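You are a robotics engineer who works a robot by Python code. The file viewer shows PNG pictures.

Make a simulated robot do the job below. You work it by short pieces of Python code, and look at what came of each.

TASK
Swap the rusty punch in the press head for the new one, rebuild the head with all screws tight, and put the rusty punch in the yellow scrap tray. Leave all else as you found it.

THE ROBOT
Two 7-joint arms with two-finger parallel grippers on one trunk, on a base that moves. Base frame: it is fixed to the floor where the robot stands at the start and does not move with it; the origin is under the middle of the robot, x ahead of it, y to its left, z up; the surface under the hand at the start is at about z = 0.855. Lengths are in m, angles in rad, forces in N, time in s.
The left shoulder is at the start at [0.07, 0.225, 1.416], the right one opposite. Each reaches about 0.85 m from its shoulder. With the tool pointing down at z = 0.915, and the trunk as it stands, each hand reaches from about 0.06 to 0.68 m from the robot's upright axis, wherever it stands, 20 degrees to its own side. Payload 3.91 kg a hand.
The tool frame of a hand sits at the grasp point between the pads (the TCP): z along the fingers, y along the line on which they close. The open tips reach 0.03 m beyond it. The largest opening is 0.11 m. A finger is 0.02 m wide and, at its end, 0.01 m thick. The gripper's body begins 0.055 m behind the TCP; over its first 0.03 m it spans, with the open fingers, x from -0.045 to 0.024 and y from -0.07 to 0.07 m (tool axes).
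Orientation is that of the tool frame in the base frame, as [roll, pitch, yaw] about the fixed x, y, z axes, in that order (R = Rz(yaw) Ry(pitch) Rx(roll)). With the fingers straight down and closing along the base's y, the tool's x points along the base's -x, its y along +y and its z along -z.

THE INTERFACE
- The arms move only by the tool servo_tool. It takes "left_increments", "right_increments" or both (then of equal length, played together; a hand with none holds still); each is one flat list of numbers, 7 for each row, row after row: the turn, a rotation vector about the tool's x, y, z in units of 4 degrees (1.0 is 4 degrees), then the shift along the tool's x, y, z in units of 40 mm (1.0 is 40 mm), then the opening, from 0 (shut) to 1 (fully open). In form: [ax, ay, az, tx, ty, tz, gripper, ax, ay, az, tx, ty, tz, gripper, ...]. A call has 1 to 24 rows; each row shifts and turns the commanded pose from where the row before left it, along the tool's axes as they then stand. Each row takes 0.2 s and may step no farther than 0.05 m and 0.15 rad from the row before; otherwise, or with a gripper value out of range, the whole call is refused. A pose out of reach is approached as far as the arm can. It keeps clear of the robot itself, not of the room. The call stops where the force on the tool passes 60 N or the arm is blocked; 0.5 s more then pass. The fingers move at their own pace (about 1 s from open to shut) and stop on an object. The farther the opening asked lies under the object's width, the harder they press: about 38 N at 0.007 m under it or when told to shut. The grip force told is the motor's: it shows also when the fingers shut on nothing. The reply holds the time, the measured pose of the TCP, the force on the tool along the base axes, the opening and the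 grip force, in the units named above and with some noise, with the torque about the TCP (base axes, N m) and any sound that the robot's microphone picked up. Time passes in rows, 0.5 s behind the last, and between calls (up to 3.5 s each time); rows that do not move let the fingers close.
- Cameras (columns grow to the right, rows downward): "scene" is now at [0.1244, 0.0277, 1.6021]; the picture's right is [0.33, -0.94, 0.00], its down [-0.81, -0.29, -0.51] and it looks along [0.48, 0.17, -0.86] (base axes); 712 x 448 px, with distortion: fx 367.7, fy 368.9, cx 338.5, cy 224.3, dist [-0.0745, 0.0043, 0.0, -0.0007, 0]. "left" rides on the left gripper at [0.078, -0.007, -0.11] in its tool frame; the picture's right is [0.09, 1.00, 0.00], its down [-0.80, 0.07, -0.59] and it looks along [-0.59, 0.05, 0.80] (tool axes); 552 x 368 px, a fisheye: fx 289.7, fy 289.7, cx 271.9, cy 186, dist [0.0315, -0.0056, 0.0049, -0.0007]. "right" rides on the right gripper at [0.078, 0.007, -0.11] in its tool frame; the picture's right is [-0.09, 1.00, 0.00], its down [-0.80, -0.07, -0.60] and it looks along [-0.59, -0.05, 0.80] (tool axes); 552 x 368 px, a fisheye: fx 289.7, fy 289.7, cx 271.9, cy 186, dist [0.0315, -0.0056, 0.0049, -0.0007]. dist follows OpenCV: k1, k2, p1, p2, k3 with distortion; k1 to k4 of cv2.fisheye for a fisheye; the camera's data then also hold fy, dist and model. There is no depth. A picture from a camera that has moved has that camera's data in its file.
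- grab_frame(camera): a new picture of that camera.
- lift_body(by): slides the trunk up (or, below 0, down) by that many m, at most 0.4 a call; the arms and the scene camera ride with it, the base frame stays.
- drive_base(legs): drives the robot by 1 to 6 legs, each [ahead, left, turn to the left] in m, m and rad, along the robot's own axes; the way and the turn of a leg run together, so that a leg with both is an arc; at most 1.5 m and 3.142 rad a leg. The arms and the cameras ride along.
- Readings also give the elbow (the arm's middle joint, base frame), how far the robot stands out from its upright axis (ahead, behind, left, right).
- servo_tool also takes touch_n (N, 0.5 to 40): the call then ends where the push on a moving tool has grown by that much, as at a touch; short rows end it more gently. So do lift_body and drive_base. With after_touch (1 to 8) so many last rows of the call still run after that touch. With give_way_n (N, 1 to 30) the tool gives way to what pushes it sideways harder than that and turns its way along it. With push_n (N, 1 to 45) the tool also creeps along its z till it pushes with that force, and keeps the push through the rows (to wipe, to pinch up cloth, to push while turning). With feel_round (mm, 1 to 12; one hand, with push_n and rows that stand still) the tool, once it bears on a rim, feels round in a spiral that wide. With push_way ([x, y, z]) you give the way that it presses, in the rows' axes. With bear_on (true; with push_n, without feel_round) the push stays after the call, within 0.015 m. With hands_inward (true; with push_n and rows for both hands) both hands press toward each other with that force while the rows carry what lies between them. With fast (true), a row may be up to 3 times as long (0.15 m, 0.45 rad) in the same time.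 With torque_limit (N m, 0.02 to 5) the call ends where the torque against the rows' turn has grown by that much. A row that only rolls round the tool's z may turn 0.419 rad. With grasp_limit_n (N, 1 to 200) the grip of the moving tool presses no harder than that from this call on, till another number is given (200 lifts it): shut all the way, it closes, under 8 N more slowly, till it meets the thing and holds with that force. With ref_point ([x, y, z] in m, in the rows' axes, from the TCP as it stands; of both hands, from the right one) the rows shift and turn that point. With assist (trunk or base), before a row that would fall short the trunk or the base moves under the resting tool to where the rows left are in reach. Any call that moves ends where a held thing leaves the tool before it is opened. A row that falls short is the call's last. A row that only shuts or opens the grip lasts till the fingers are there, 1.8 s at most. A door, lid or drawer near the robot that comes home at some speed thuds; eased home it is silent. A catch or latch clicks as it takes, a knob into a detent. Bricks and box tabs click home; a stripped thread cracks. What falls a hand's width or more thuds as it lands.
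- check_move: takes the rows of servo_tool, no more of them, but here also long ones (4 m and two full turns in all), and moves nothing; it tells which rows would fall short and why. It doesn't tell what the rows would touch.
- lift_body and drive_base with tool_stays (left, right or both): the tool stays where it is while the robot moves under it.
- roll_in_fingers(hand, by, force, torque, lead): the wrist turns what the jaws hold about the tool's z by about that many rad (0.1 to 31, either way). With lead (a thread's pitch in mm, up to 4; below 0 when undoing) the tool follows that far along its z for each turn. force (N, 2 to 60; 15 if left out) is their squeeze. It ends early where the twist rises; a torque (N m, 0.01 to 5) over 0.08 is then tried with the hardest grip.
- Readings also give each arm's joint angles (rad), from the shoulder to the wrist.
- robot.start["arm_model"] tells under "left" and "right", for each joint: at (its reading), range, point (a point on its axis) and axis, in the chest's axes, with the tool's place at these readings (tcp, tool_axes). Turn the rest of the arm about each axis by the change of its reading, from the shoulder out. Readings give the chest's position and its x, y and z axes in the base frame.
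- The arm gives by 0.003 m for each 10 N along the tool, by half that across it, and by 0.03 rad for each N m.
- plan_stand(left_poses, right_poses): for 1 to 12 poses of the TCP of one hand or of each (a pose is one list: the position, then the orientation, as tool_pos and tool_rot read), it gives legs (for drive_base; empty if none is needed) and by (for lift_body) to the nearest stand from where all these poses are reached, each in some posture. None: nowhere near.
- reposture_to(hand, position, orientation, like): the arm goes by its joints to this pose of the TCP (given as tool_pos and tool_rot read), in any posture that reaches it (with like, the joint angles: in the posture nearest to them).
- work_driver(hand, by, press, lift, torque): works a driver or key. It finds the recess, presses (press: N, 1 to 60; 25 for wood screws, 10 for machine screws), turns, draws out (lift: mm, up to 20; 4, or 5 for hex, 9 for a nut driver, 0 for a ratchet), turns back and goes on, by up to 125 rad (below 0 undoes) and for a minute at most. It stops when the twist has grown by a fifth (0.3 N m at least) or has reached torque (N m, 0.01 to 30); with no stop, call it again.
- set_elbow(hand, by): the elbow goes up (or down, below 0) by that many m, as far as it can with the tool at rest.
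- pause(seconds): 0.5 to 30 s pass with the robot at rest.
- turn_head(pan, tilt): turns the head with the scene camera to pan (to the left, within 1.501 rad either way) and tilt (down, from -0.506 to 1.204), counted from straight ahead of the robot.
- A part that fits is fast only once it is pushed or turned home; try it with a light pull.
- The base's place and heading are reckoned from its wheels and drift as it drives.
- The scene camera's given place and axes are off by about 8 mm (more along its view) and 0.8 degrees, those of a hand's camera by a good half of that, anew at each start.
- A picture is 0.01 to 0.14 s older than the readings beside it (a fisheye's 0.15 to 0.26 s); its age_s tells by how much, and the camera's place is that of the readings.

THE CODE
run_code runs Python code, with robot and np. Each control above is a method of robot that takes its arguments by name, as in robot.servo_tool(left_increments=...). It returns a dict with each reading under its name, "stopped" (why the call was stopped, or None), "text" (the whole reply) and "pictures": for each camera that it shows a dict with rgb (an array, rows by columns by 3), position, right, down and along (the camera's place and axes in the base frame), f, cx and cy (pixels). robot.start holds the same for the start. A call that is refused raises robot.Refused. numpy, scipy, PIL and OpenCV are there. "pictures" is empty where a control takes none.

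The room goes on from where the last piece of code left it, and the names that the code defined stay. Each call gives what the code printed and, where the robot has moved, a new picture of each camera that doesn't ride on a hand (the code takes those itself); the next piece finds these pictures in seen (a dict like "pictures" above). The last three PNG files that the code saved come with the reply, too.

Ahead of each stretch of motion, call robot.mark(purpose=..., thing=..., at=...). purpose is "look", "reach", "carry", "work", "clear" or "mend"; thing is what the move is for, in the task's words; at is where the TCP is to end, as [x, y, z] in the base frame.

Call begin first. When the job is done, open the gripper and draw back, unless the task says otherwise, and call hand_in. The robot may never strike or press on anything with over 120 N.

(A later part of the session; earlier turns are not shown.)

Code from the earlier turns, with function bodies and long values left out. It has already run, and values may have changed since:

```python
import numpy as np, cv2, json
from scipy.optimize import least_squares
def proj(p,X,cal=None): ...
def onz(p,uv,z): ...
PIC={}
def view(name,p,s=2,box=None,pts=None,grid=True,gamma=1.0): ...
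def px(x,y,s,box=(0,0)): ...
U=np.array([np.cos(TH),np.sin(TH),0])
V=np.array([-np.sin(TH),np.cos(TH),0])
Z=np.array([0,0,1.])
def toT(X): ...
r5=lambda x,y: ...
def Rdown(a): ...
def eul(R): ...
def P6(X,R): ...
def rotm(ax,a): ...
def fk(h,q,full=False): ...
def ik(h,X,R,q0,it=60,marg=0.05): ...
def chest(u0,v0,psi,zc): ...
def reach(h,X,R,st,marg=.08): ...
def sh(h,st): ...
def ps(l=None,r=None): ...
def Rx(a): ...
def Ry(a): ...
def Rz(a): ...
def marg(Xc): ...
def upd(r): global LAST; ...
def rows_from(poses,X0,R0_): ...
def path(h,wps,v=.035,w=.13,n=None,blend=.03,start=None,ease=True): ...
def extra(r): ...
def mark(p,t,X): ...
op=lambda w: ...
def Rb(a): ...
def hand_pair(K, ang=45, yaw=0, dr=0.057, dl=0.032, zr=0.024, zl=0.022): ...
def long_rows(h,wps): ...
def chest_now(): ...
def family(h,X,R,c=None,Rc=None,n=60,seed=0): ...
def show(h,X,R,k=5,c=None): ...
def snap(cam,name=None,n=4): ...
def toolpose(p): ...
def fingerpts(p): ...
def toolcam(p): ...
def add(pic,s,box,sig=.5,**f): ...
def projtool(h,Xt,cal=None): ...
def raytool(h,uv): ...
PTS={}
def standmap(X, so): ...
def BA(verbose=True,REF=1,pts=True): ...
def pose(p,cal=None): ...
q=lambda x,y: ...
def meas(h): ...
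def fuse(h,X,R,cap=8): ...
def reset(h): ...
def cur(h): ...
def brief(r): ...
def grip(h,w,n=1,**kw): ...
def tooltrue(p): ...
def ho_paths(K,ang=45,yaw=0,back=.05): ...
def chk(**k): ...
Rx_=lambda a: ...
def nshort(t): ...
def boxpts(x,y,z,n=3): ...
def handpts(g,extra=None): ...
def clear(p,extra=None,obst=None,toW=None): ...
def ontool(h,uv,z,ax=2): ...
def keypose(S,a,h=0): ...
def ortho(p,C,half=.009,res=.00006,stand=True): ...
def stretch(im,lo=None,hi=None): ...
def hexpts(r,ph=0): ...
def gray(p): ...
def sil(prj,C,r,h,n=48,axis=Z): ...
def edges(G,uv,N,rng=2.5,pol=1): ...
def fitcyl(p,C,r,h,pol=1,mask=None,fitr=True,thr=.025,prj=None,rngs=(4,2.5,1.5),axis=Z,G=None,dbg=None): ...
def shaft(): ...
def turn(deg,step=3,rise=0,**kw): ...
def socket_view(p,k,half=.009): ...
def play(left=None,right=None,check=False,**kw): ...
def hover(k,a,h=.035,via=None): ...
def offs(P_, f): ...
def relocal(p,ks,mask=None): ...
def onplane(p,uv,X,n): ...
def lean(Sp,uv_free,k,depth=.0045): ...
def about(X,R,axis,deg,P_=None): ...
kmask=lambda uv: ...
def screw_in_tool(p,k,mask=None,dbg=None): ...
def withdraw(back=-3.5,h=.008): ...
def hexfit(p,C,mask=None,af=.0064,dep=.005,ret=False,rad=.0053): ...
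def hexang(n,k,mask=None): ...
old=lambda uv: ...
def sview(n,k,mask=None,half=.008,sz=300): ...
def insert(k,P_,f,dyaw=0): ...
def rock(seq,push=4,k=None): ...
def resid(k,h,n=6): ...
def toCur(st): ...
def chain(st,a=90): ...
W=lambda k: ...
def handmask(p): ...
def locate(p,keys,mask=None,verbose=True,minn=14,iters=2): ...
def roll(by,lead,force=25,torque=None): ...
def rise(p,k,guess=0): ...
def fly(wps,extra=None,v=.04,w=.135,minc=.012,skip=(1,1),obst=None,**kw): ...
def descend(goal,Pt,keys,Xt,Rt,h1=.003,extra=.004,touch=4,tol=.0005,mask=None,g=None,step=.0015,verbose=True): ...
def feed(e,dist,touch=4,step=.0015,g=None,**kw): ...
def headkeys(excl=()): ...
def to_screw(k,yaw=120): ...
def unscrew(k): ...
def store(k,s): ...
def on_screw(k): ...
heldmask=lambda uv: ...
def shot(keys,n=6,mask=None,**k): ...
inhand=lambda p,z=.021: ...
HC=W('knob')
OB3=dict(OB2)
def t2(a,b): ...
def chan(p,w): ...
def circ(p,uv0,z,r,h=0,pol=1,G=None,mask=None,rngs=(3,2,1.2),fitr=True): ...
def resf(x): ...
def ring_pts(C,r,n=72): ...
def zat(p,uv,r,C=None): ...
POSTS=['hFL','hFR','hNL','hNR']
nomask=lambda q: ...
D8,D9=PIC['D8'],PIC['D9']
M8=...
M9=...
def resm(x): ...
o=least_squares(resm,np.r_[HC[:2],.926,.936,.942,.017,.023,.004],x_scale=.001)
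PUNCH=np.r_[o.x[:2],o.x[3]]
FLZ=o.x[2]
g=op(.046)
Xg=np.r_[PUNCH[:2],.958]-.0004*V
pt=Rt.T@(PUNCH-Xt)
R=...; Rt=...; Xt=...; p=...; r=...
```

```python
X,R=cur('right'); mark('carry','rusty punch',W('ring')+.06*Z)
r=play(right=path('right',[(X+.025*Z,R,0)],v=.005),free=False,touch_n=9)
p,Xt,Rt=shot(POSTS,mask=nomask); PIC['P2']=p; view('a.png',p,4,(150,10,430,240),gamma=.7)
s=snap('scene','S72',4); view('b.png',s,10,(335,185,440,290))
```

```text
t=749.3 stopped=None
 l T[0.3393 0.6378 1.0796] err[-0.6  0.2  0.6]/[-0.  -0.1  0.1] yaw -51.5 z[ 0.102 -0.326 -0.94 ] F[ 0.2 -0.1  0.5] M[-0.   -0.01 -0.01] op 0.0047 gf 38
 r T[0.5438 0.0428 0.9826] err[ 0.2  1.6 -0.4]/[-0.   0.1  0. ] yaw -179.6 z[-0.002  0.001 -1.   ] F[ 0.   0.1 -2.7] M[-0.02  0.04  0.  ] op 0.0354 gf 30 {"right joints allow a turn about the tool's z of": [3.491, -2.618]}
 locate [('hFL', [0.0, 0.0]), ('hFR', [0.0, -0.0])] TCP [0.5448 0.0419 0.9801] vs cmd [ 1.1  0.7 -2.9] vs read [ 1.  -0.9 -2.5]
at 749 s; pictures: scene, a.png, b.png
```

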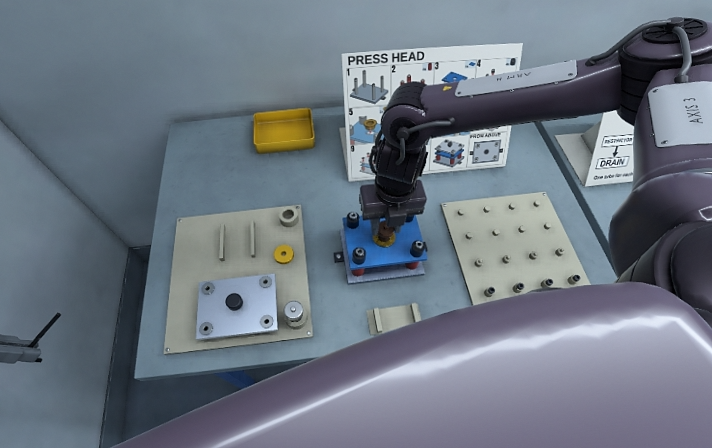

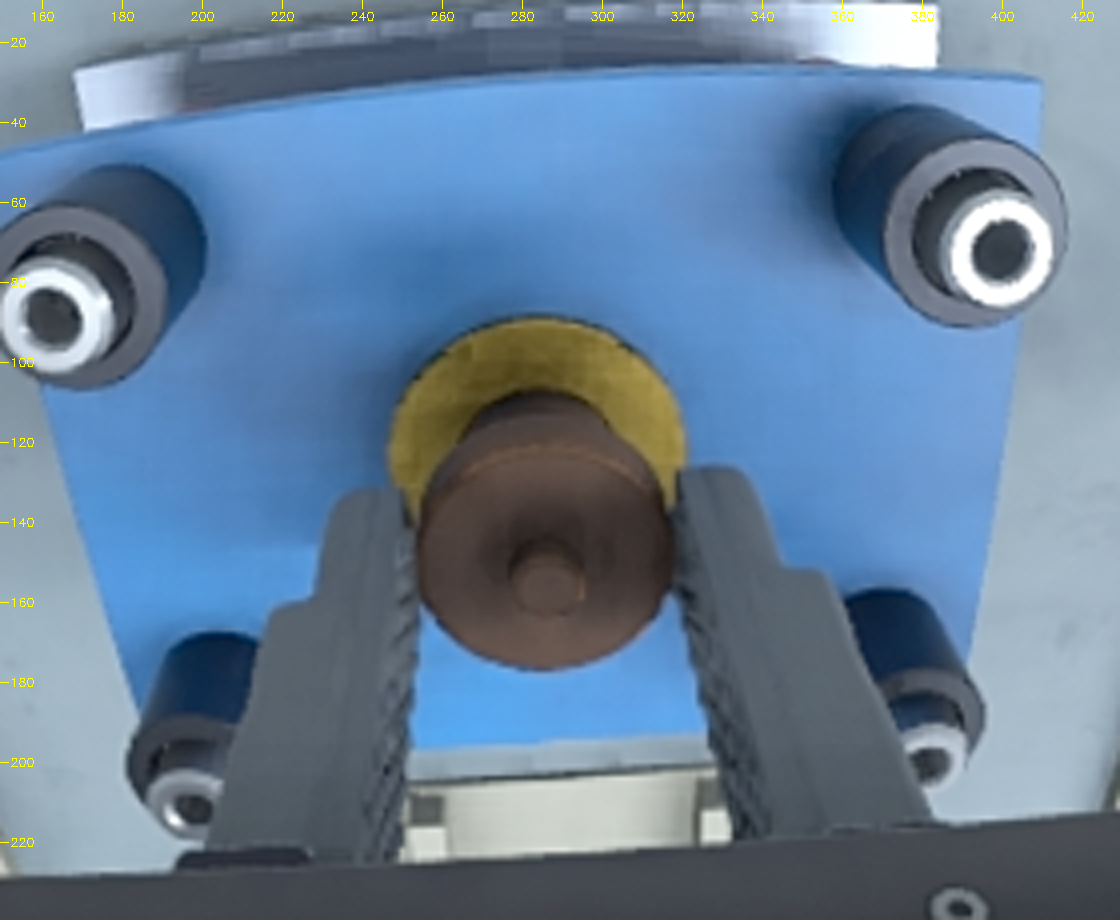

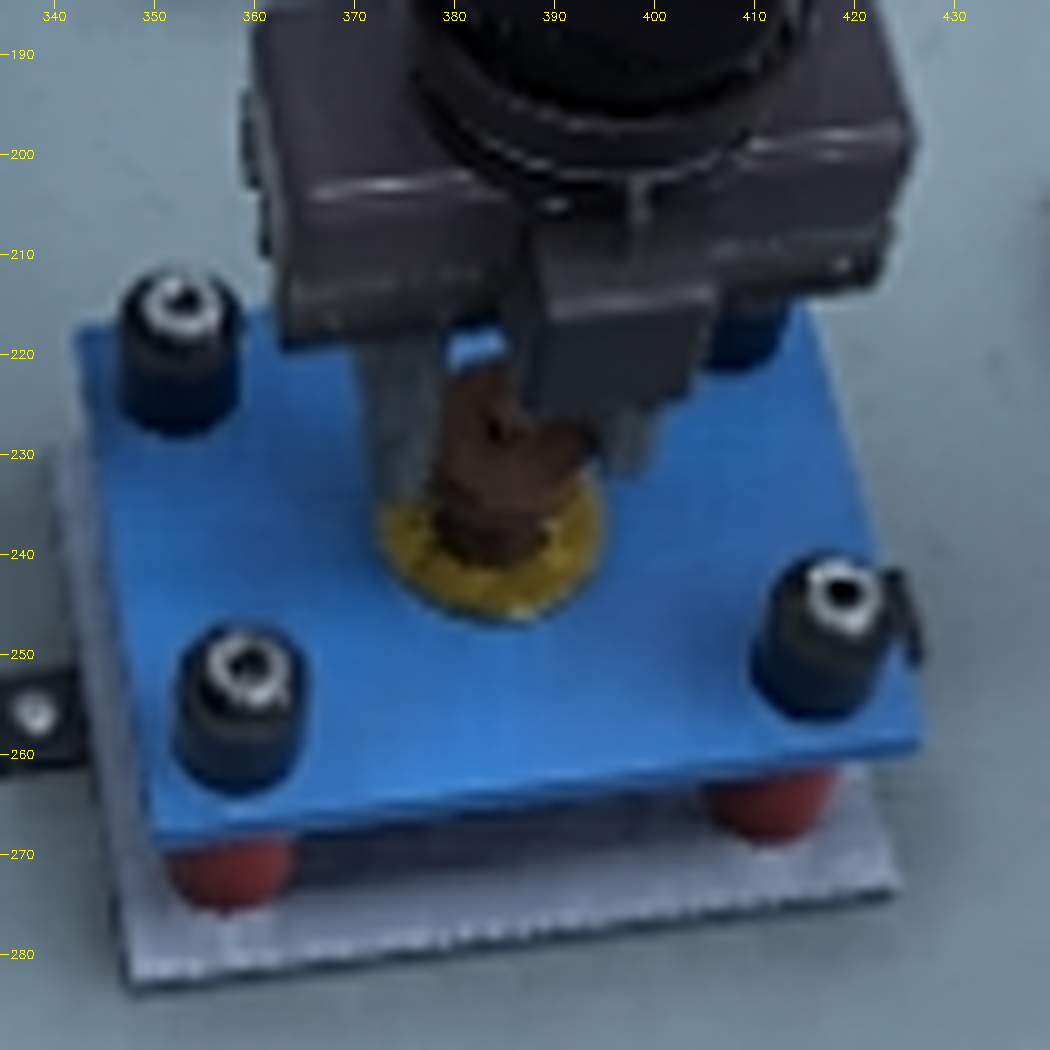

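```python
X,R=cur('right')
r=play(right=path('right',[(X+.040*Z,R,0)],v=.005),free=False,touch_n=8)
p,Xt,Rt=shot(POSTS,mask=nomask); PIC['P3']=p; view('a.png',p,4,(150,10,430,240),gamma=.7)
s=snap('scene','S73',4); view('b.png',s,10,(335,175,440,280))
view('c.png',p,12,(245,65,330,150),gamma=.6)
```

```text
t=751.9 stopped=None
 l T[0.3393 0.6378 1.0796] err[-0.6  0.2  0.6]/[-0.  -0.1  0.1] yaw -51.5 z[ 0.102 -0.326 -0.94 ] F[ 0.6 -0.5  0.7] M[-0.03 -0.01 -0.02] op 0.0047 gf 38
 r T[0.5443 0.0421 1.0218] err[ 0.7  0.9 -1.2]/[-0.   0.1  0. ] yaw -179.6 z[-0.002  0.001 -1.   ] F[ 0.7 -0.2 -2. ] M[-0.06 -0.02  0.  ] op 0.0354 gf 29 {"right joints allow a turn about the tool's z of": [3.491, -2.618]}
 locate [('hFL', [0.0, 0.1]), ('hFR', [-0.0, -0.0])] TCP [0.5437 0.0419 1.0212] vs cmd [ 0.   0.7 -1.8] vs read [-0.6 -0.2 -0.6]
at 752 s; pictures: scene, a.png, b.png, c.png
```

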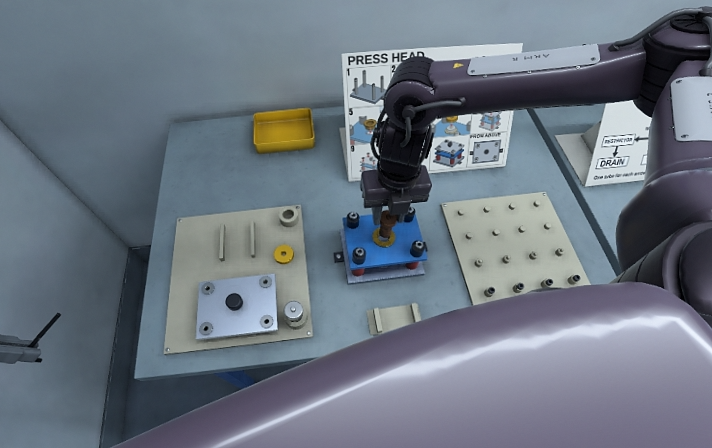

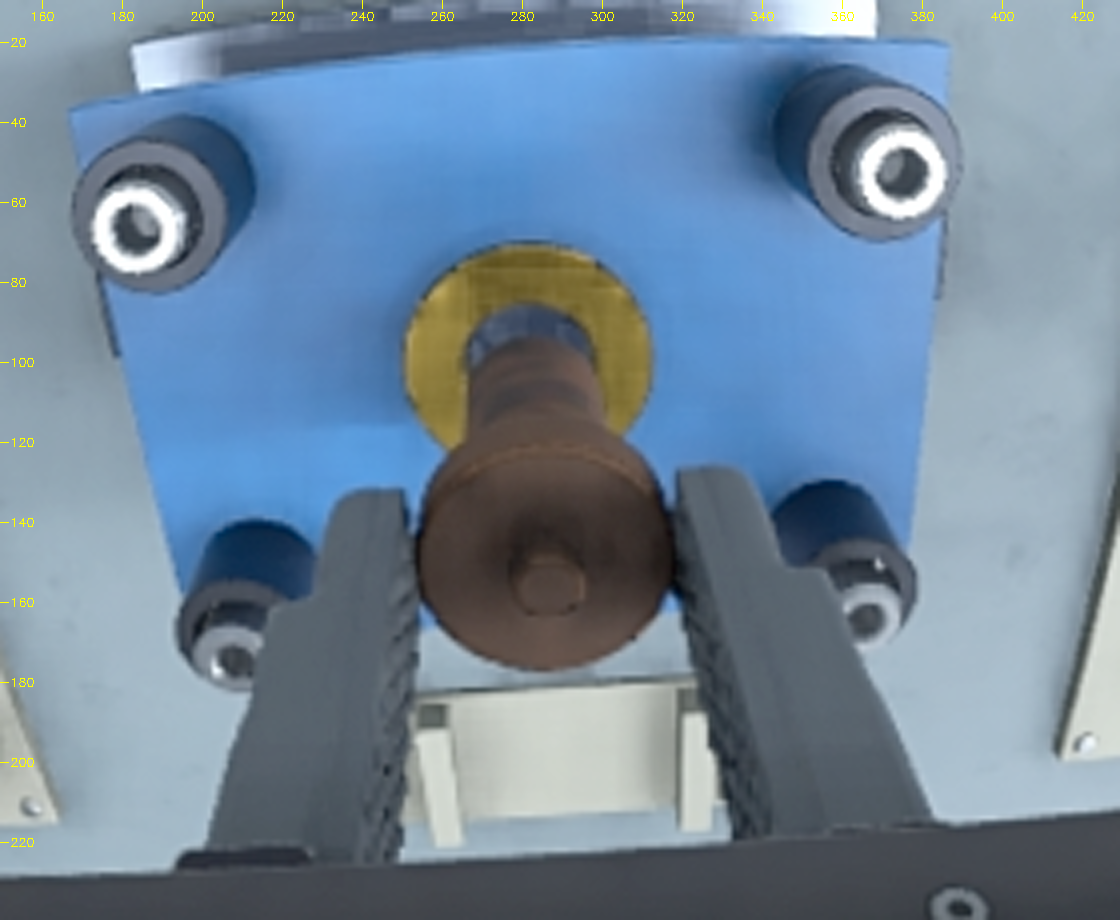

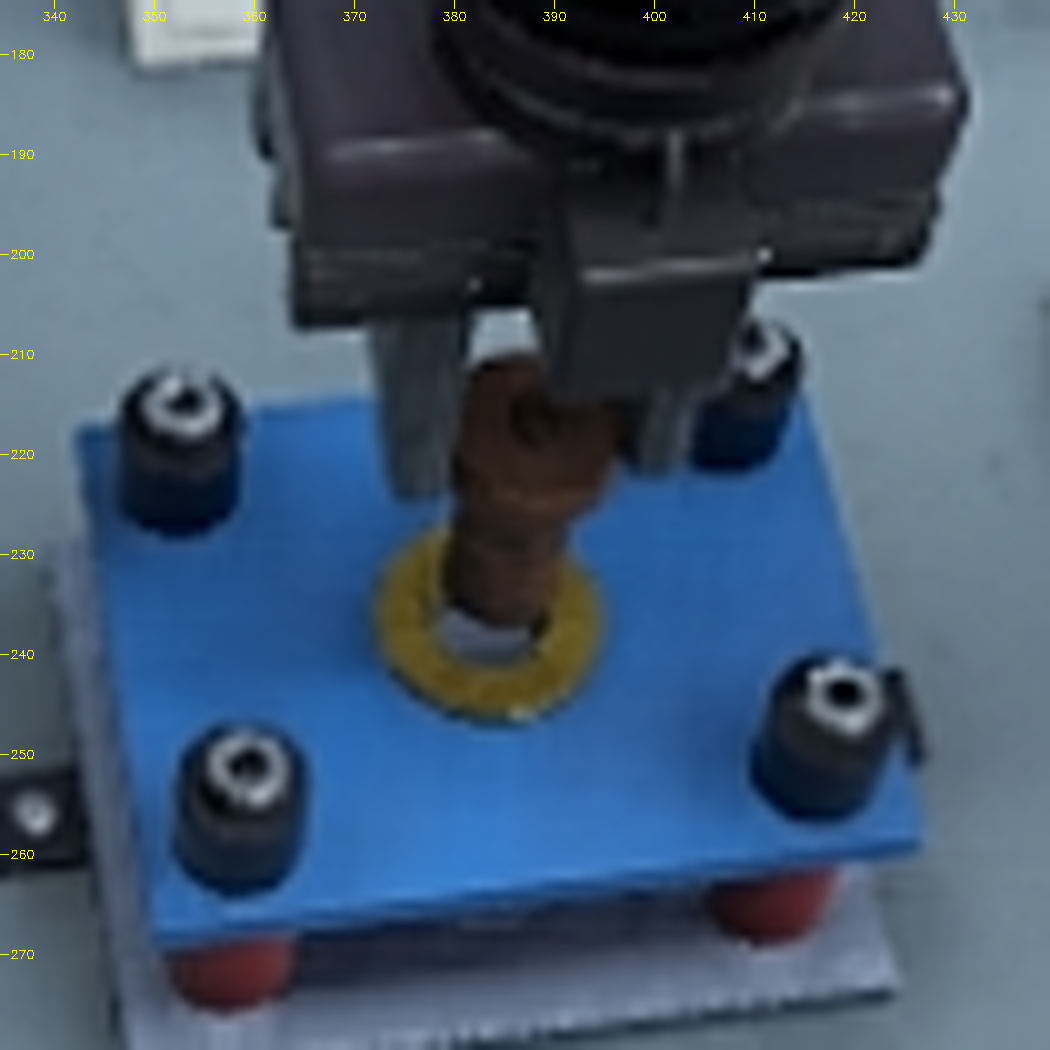

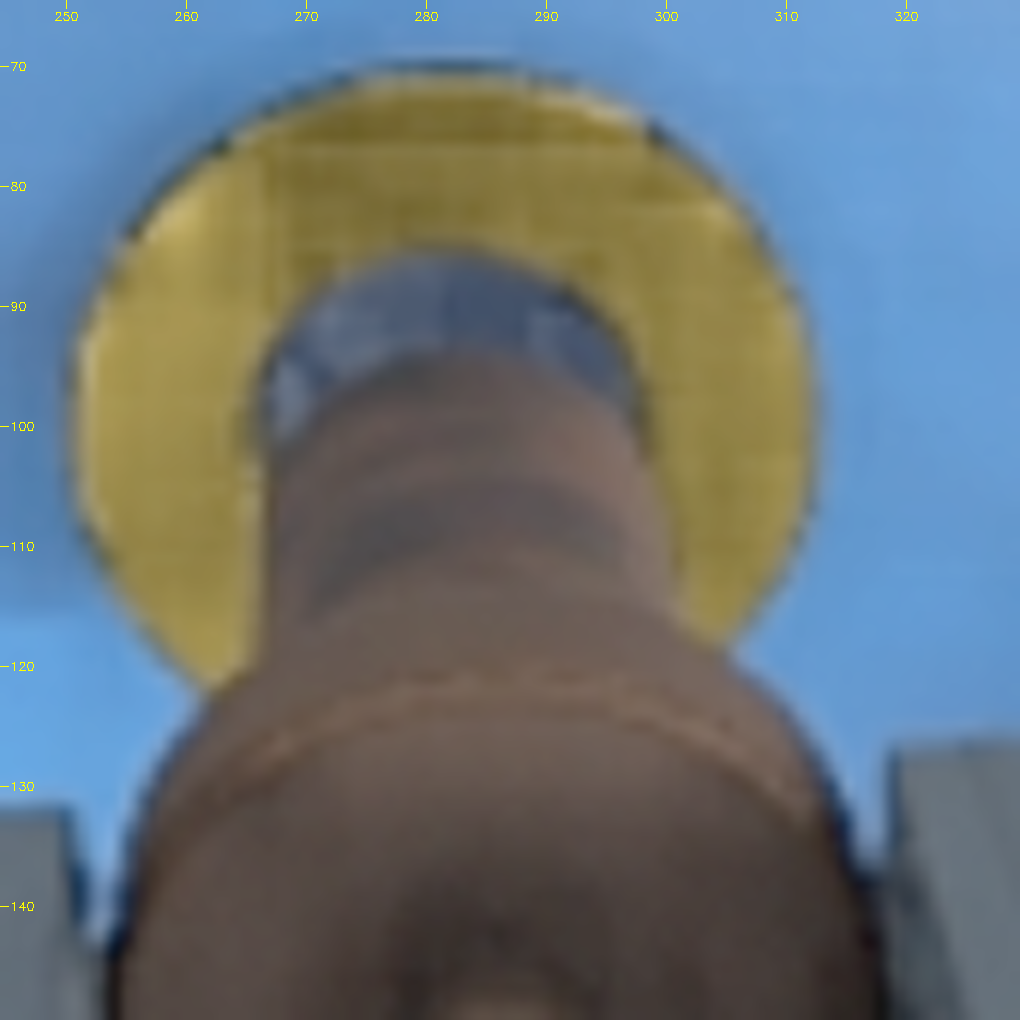

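```python
p=PIC['P3']; box=(245,65)
B=onz(p,np.array([px(a,b,12,box) for a,b in [(445,245),(255,420),(640,400),(310,300),(580,295)]]),FLZ)
Fl=onz(p,np.array([px(a,b,12,box) for a,b in [(445,72),(75,420),(818,400),(150,215),(730,200),(130,600),(780,580)]]),FLZ)
def fc(P_):
    o=least_squares(lambda x:np.linalg.norm(P_[:,:2]-x[:2],axis=1)-x[2],np.r_[P_[:,:2].mean(0),.01],x_scale=.001); return np.r_[o.x[:2],P_[0,2]],o.x[2]
for P_ in (B,Fl): c,r_=fc(P_); print(toT(c),r_)
prj=lambda X:projtool('right',X)
G=chan(p,[-.5,0,1])
def punch_in_hand(p,G,pol,c0=(-.0004,0,.0226)):
    hm=handmask(p)
    f=fitcyl(p,np.array(c0),.0177,0,pol=pol,G=G,prj=prj,axis=-Z,mask=lambda q:hm(q)|(q[:,1]<150))
    return f
f=punch_in_hand(p,gray(p),1); print(f)
for zt in (.078,.082,.085,.088):
    print(zt,ontool('right',np.array([px(470,350,12,box),px(310,410,12,box),px(620,420,12,box)]),zt).round(4).tolist())
pts=np.vstack([prj(ring_pts(np.array([f[0][0],f[0][1],z]),r_)) for z,r_ in((.0226,.0177),(.0326,.0177),(.085,.0118),(.06,.0118))])
view('a.png',p,10,(245,65,330,185),pts=pts,gamma=.6)
```

```text
[0.5447 0.0423 0.9254] 0.012146334819844324
[0.5443 0.0423 0.9254] 0.023438514794429897
(array([-0.0007, -0.0003,  0.0226]), np.float64(0.017573121358686588), 18, 0.10545554530031759)
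0.078 [[0.0125, 0.0011, 0.078], [0.0096, -0.0083, 0.078], [0.0076, 0.0094, 0.078]]
0.082 [[0.0111, 0.0011, 0.082], [0.0081, -0.0085, 0.082], [0.0061, 0.0096, 0.082]]
0.085 [[0.0101, 0.0011, 0.085], [0.007, -0.0086, 0.085], [0.005, 0.0098, 0.085]]
0.088 [[0.009, 0.0012, 0.088], [0.0059, -0.0087, 0.088], [0.0039, 0.0099, 0.088]]
at 752 s; pictures: a.png
```

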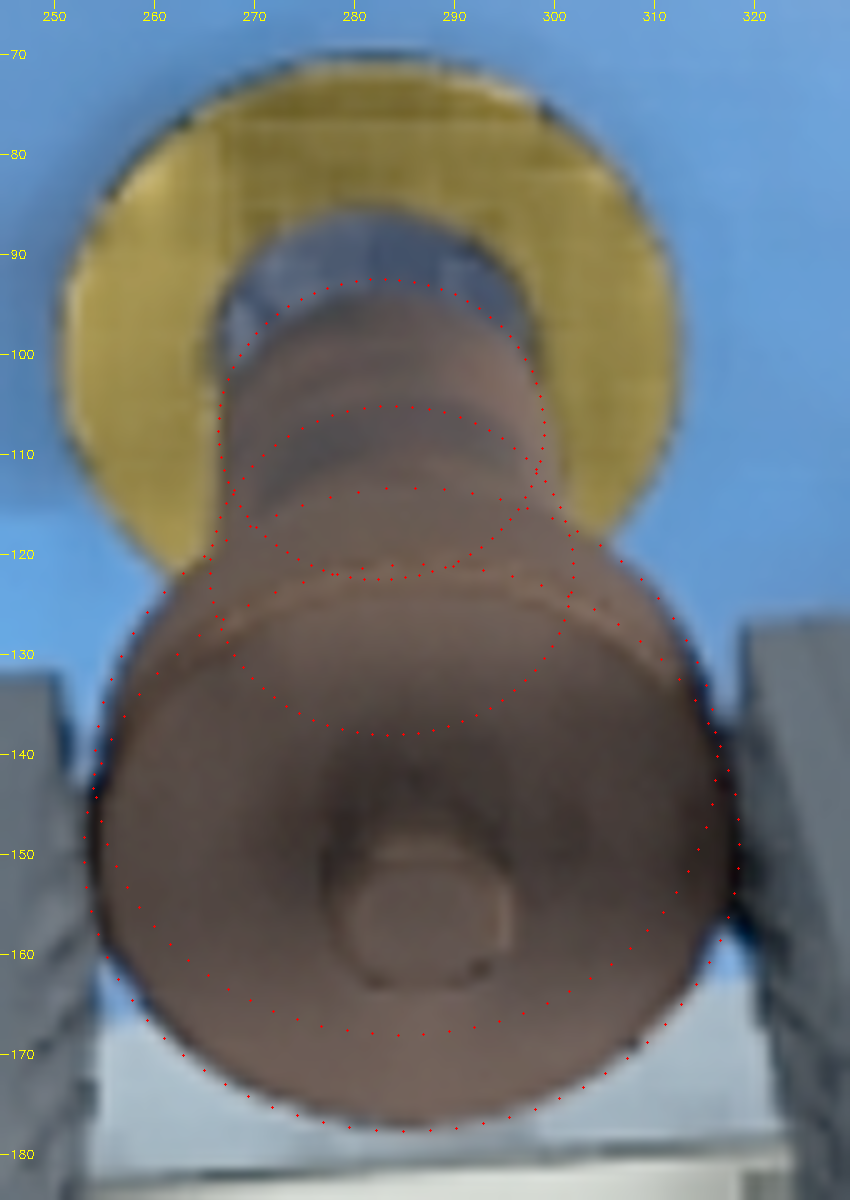

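```python
PTS['bush']=np.r_[PTS['knob'][:2],FLZ]
X,R=cur('right'); RG=W('ring'); TIPZ=.0845
ex=np.vstack([boxpts((-.018,.018),(-.018,.018),(.016,.033)),boxpts((-.012,.012),(-.012,.012),(.033,.086))])
ob={k:v for k,v in OB3.items() if k not in('ring','head')}
for k in ('FL','FR','NL','NR'):
    c=toT(W('h'+k)); ob['post'+k]=((c[0]-.013,c[0]+.013),(c[1]-.013,c[1]+.013),(.85,.957))
ob['blue']=((.477,.611),(-.04,.131),(.85,.926))
OB4=dict(ob)
Xr=RG+(TIPZ+.010)*Z
wps=[(X+.036*Z+.004*V,R,0),(np.r_[(X*.25+RG*.75)[:2],1.058],R,0),(RG+.125*Z,R,0),(Xr,R,0)]
r=fly(wps,extra=ex,obst=ob,v=.035,minc=.012,skip=(2,0))
print(brief(r))
p=snap('right','P4',6); view('a.png',p,2.5)
Xt,Rt=tooltrue(p)
pts=np.vstack([proj(p,ring_pts(RG,.0126)),proj(p,ring_pts(RG,.021)),prj(ring_pts(np.array([-.0007,-.0003,.083]),.0115))])
view('b.png',p,12,(245,65,330,150),gamma=.6,pts=pts)
```

```text
t=755.2 stopped=None
 l T[0.3391 0.6382 1.0794] err[-0.8  0.5  0.4]/[-0.  -0.1  0.1] yaw -51.5 z[ 0.102 -0.326 -0.94 ] F[-0.5 -0.4 -0.1] M[0.03 0.01 0.  ] op 0.0047 gf 38
 r T[0.6546 0.2414 0.9756] err[ 2.5 -0.1 -0.5]/[ 0.1 -0.1  0. ] yaw -179.6 z[ 0.002  0.003 -1.   ] F[ 0.3 -0.  -1.8] M[ 0.02 -0.02 -0.02] op 0.0354 gf 30
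at 755 s; pictures: scene, a.png, b.png
```

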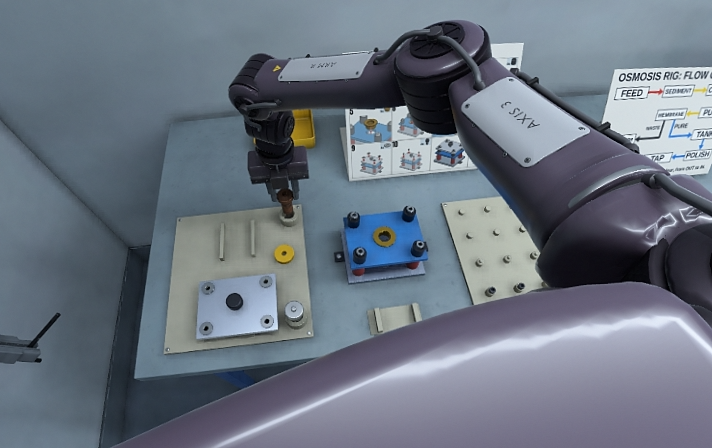

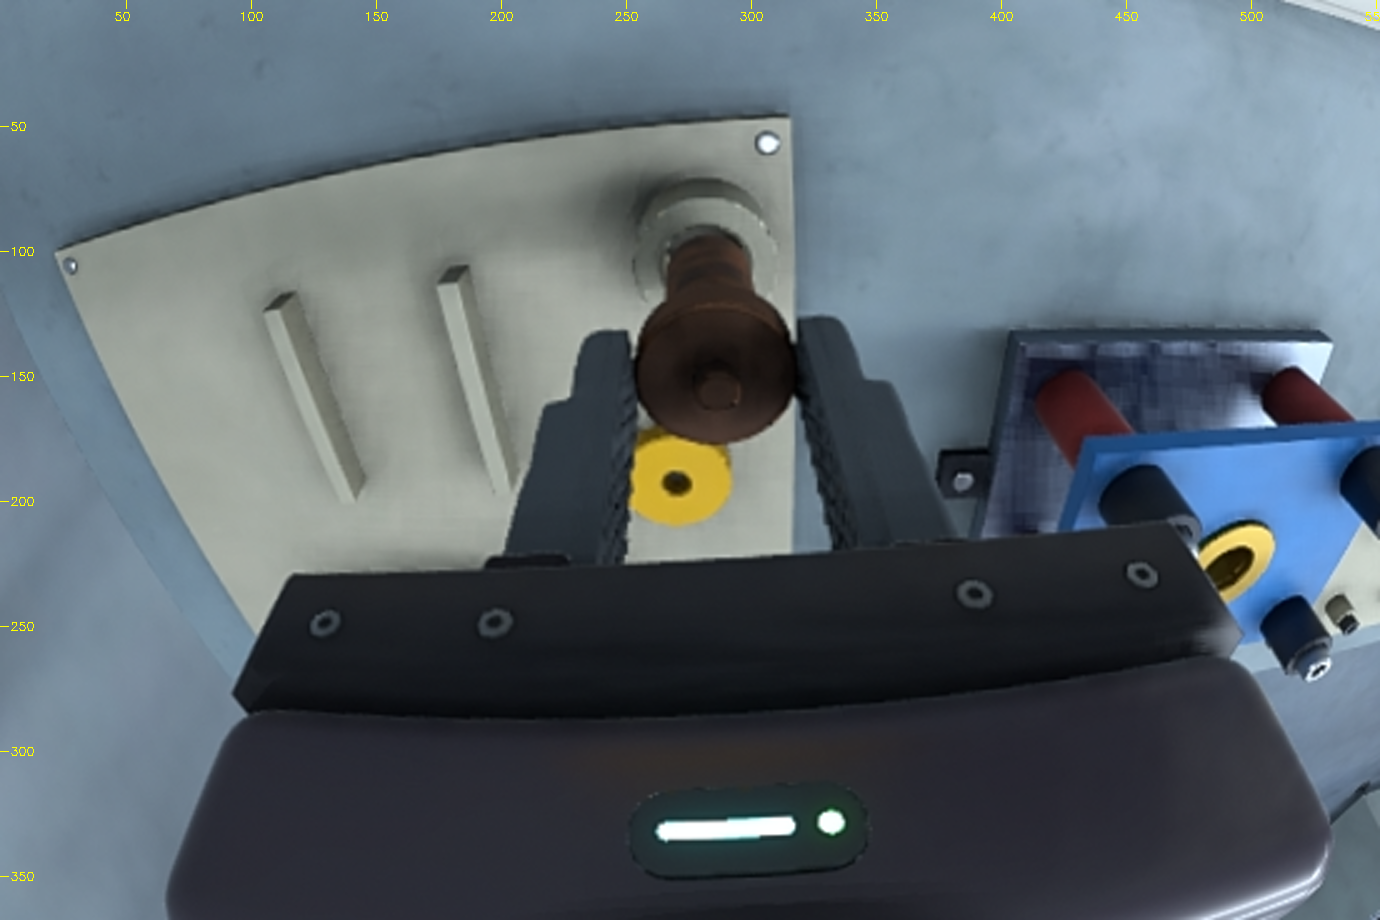

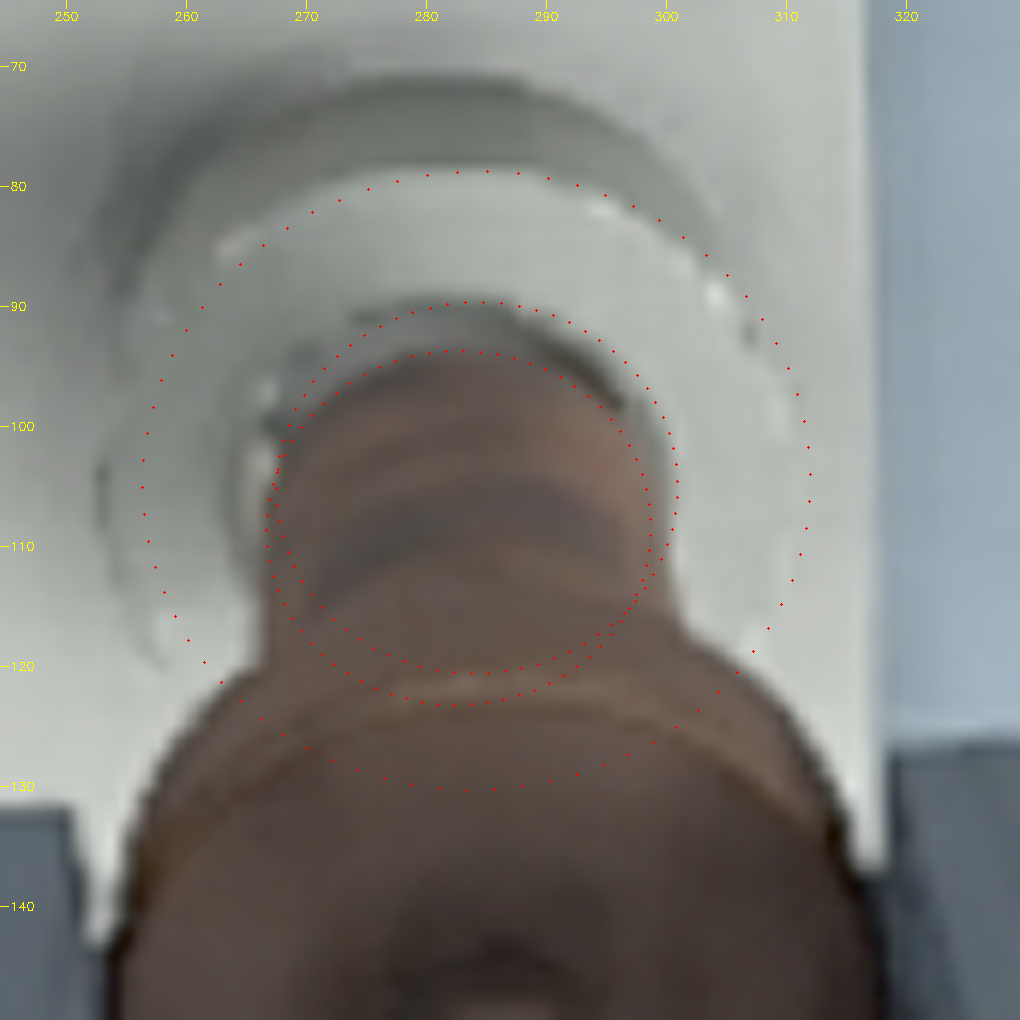

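```python
p=PIC['P4']; box=(245,65)
Oo=onz(p,np.array([px(a,b,12,box) for a,b in [(100,490),(450,167),(225,250),(720,300),(785,430),(160,660)]]),RG[2])
Ii=onz(p,np.array([px(a,b,12,box) for a,b in [(228,480),(450,298),(655,430),(300,345)]]),RG[2])
for P_ in (Oo,Ii): c,r_=fc(P_); print(toT(c),r_)
c=(fc(Oo)[0]+fc(Ii)[0])/2; Xt,Rt=tooltrue(p); PT=np.array([-.0007,-.0001,.084])
e=c-(Xt+Rt@PT); print('to go',toT(e)*1e3)
X,R=cur('right'); X1=X+np.r_[e[:2],0]
r=play(right=path('right',[(X1-.003*Z,R,0),(X1+(e[2]+.002)*Z,R,0)],v=.005,blend=.002),free=False,quiet=True)
p=snap('right','P5',6); Xt,Rt=tooltrue(p)
cc=Xt+Rt@PT; cc[2]=RG[2]
pts=np.vstack([proj(p,ring_pts(cc,.0128)),proj(p,ring_pts(cc,.0217))])
view('b.png',p,12,(245,65,330,150),gamma=.6,pts=pts); print(brief(r))
```

```text
[0.6512 0.2434 0.8817] 0.02155372652383569
[0.6507 0.2434 0.8817] 0.01389794392095828
to go [-2.2741  0.8254 -9.7999]
t=756.5 stopped=None
 l T[0.3392 0.6386 1.0793] err[-0.7  1.   0.3]/[-0.  -0.1  0.1] yaw -51.5 z[ 0.102 -0.326 -0.94 ] F[ 0.   0.1 -0.8] M[-0.01  0.    0.01] op 0.0047 gf 38
 r T[0.6512 0.2415 0.9667] err[ 1.3 -0.8 -1.6]/[ 0.1 -0.1  0. ] yaw -179.6 z[ 0.002  0.003 -1.   ] F[-0.3 -0.4 -3.3] M[0.01 0.02 0.01] op 0.0354 gf 30
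at 756 s; pictures: scene, b.png
```

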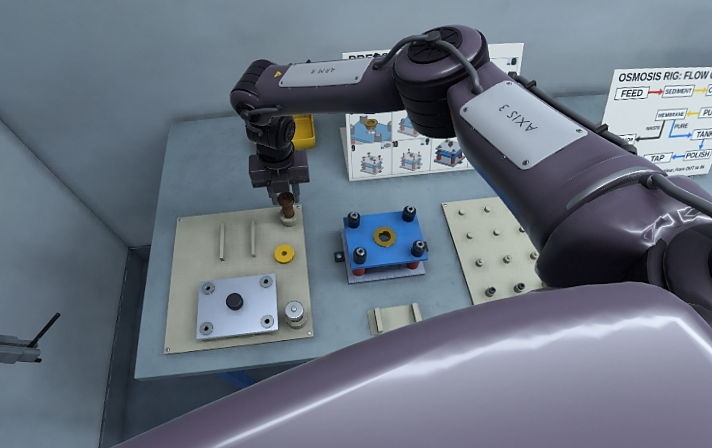

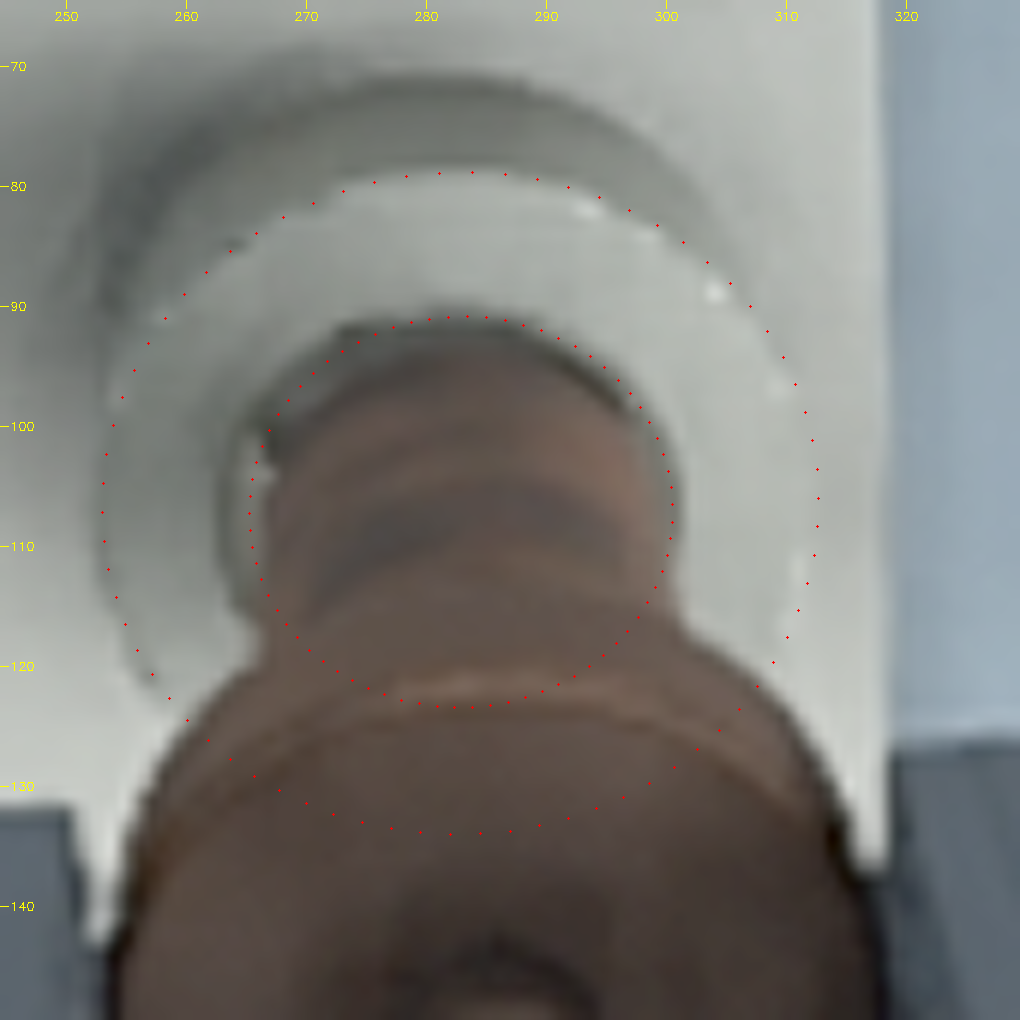

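```python
r=feed(.0005*V,.030,touch=5,step=.003); print(brief(r))
p=snap('right','P6',6); view('a.png',p,4,(150,10,430,240),gamma=.7)
```

```text
feed stopped in row 11  F [-0.  -0.4 -2.4] went 0.0265
t=759.4 stopped=stopped in row 11 (right hand): the force on the tool changed by as much as was asked; the commanded pose now lies on the row's line, as far along as the tool got
 l T[0.3394 0.6384 1.0792] err[-0.5  0.8  0.2]/[-0.1  0.1  0.1] yaw -51.4 z[ 0.1   -0.326 -0.94 ] F[-0.6 -0.4 -0.9] M[0.02 0.02 0.01] op 0.0047 gf 38
 r T[0.6506 0.2428 0.9418] err[0.7 0.  0. ]/[ 0.1 -0.1  0.1] yaw -179.5 z[ 0.001  0.004 -1.   ] F[-0.  -0.4 -2.4] M[-0.03 -0.02  0.  ] op 0.0354 gf 29
at 759 s; pictures: scene, a.png
```

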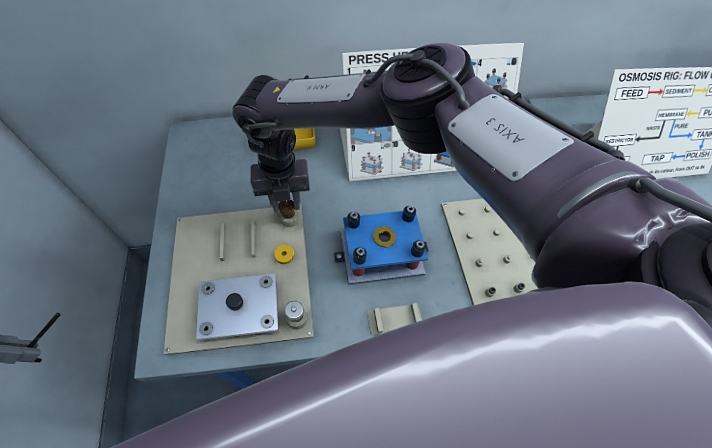

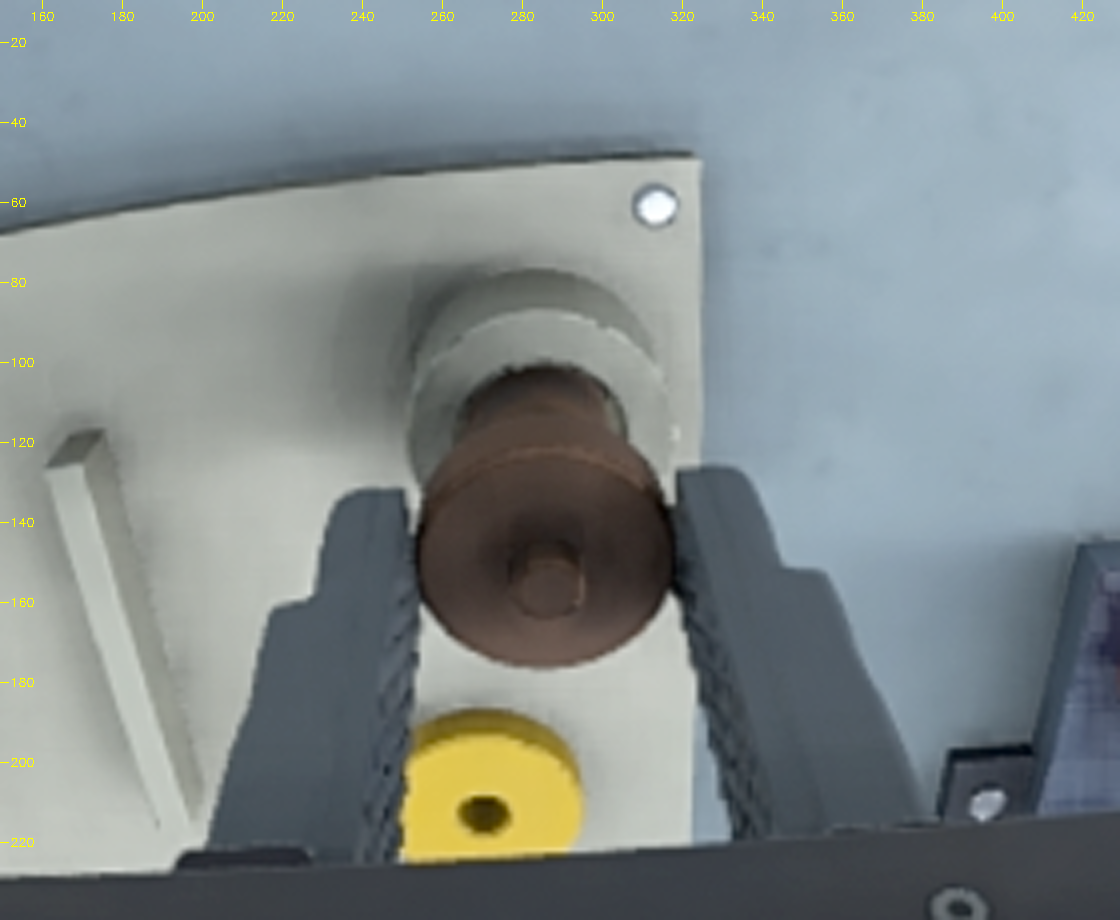

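```python
X,R=cur('right'); RUST=(meas('right')[0].copy(),R.copy(),X.copy())
mark('clear','rusty punch',X+.04*Z); g=op(.048)
X1=X-.0009*Z
r=play(right=[(X1,R,0),(X1,R,op(.04)),(X1,R,g),(X1,R,g)],free=False,quiet=True); print(brief(r))
p=snap('right','P7',4); view('a.png',p,4,(150,10,430,240),gamma=.7)
NP=W('ptop'); print(toT(NP))
mark('reach','new punch',NP+.0226*Z)
ob=dict(OB4); ob['rusty']=((.632,.67),(.224,.262),(.85,.926))
r=fly([(X+.040*Z,R,g),(np.r_[NP[:2],.985]+.02*U,R,g),(NP+.050*Z,R,g)],obst=ob,skip=(2,1),v=.035,minc=.004)
print(brief(r))
p=snap('right','N0',6); view('b.png',p,4,(150,10,430,240),gamma=.8)
```

```text
t=761.1 stopped=None
 l T[0.3391 0.6383 1.0794] err[-0.8  0.7  0.4]/[-0.1 -0.   0. ] yaw -51.5 z[ 0.101 -0.327 -0.94 ] F[-0.1 -0.7 -1. ] M[-0.03  0.02 -0.01] op 0.0047 gf 38
 r T[0.6501 0.2429 0.9401] err[ 0.2  0.1 -0.8]/[0.1 0.1 0.1] yaw -179.5 z[-0.001  0.003 -1.   ] F[ 0.1 -0.   0.4] M[-0.01  0.01 -0.01] op 0.0485 gf 0
[0.4124 0.2398 0.9191]
t=764.3 stopped=None
 l T[0.339  0.6384 1.0795] err[-0.9  0.7  0.5]/[-0.1 -0.   0. ] yaw -51.5 z[ 0.101 -0.327 -0.94 ] F[ 0.3  0.6 -0.5] M[ 0.03 -0.02  0.01] op 0.0047 gf 38
 r T[0.4139 0.2412 0.9703] err[1.  0.9 0.8]/[0.1 0.  0. ] yaw -179.6 z[-0.001  0.003 -1.   ] F[ 0.6 -0.1  0.4] M[-0.01 -0.01  0.  ] op 0.0485 gf 0
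at 764 s; pictures: scene, a.png, b.png
```

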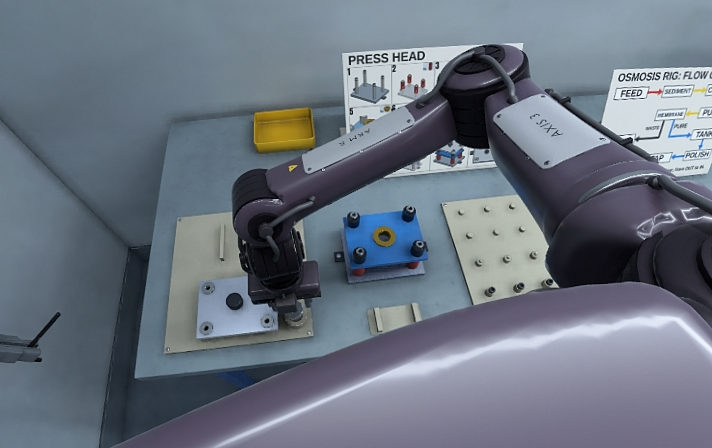

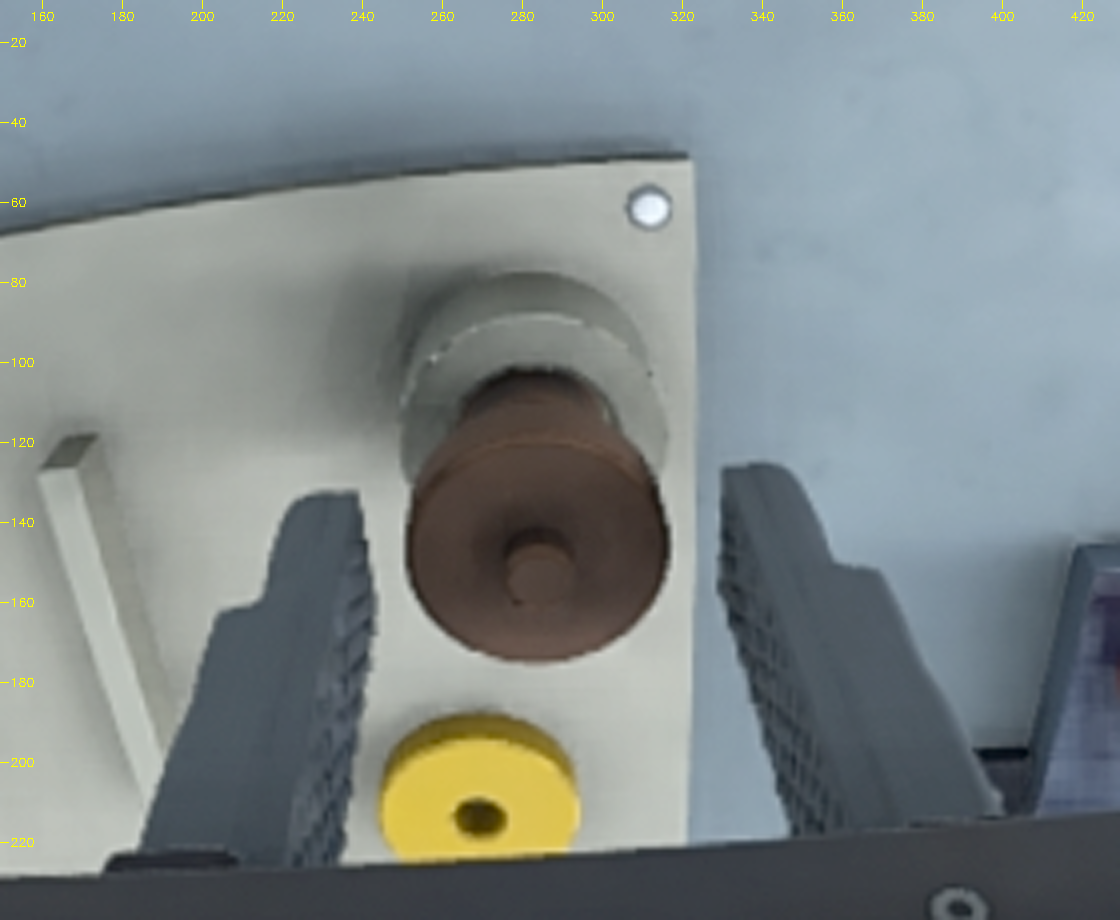

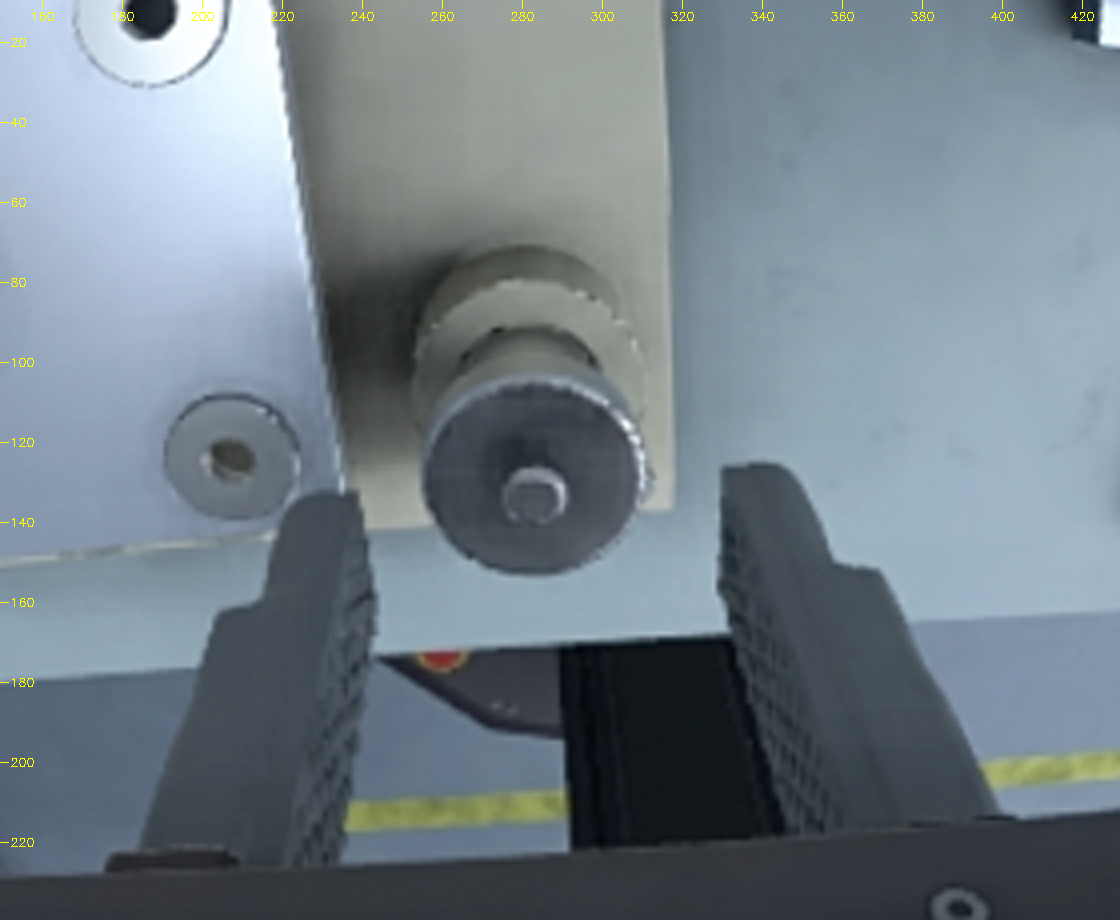

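```python
p=PIC['N0']; Xt,Rt=tooltrue(p)
def headfit(p,C,G=None,pol=1,dbg=None):
    hm=handmask(p); c=proj(p,C)[0]
    return fitcyl(p,C,.0176,0,pol=pol,G=G,mask=lambda q:hm(q)|(q[:,1]<c[1]-6),dbg=dbg)
dbg=[]; f=headfit(p,NP,dbg=dbg); print(toT(f[0]),f[1:], 'in tool',Rt.T@(f[0]-Xt))
print('nub',toT(onz(p,px(533,497,4,(150,10)),NP[2]+.006)))
NPC=f[0]
X,R=cur('right'); g=op(.046)
Xg=X+(NPC+.0226*Z-Xt)
r=play(right=path('right',[(np.r_[Xg[:2],Xg[2]+.012],R,g),(Xg,R,g)],v=.011,blend=.005),free=False,touch_n=5)
p=snap('right','N1',6); Xt,Rt=tooltrue(p); dbg=[]; f=headfit(p,NPC,dbg=dbg); pt=Rt.T@(f[0]-Xt); print(toT(f[0]),f[1:],'in tool',pt)
view('a.png',p,4,(150,10,430,240),gamma=.8,pts=dbg[0])
```

```text
[0.4119 0.2448 0.9191] (np.float64(0.016947109182094026), 29, 0.1754623507698303) in tool [-0.0021 -0.0016  0.0508]
nub [0.4124 0.2445 0.9251]
t=766.1 stopped=None
 l T[0.339  0.6384 1.0795] err[-0.9  0.7  0.5]/[-0.1 -0.   0. ] yaw -51.5 z[ 0.101 -0.327 -0.94 ] F[ 0.3 -0.2 -0.6] M[-0.01 -0.02  0.01] op 0.0047 gf 38
 r T[0.4115 0.241  0.9406] err[ 0.7 -0.9 -0.7]/[0.3 0.2 0. ] yaw -179.6 z[-0.003  0.008 -1.   ] F[-0.  -0.4  0.3] M[-0.01 -0.01 -0.01] op 0.0460 gf 0 {"right joints allow a turn about the tool's z of": [2.967, -3.491]}
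[0.4105 0.2428 0.9191] (np.float64(0.01692975720863456), 27, 0.2016163302138158) in tool [ 0.0005 -0.0008  0.023 ]
at 766 s; pictures: scene, a.png
```

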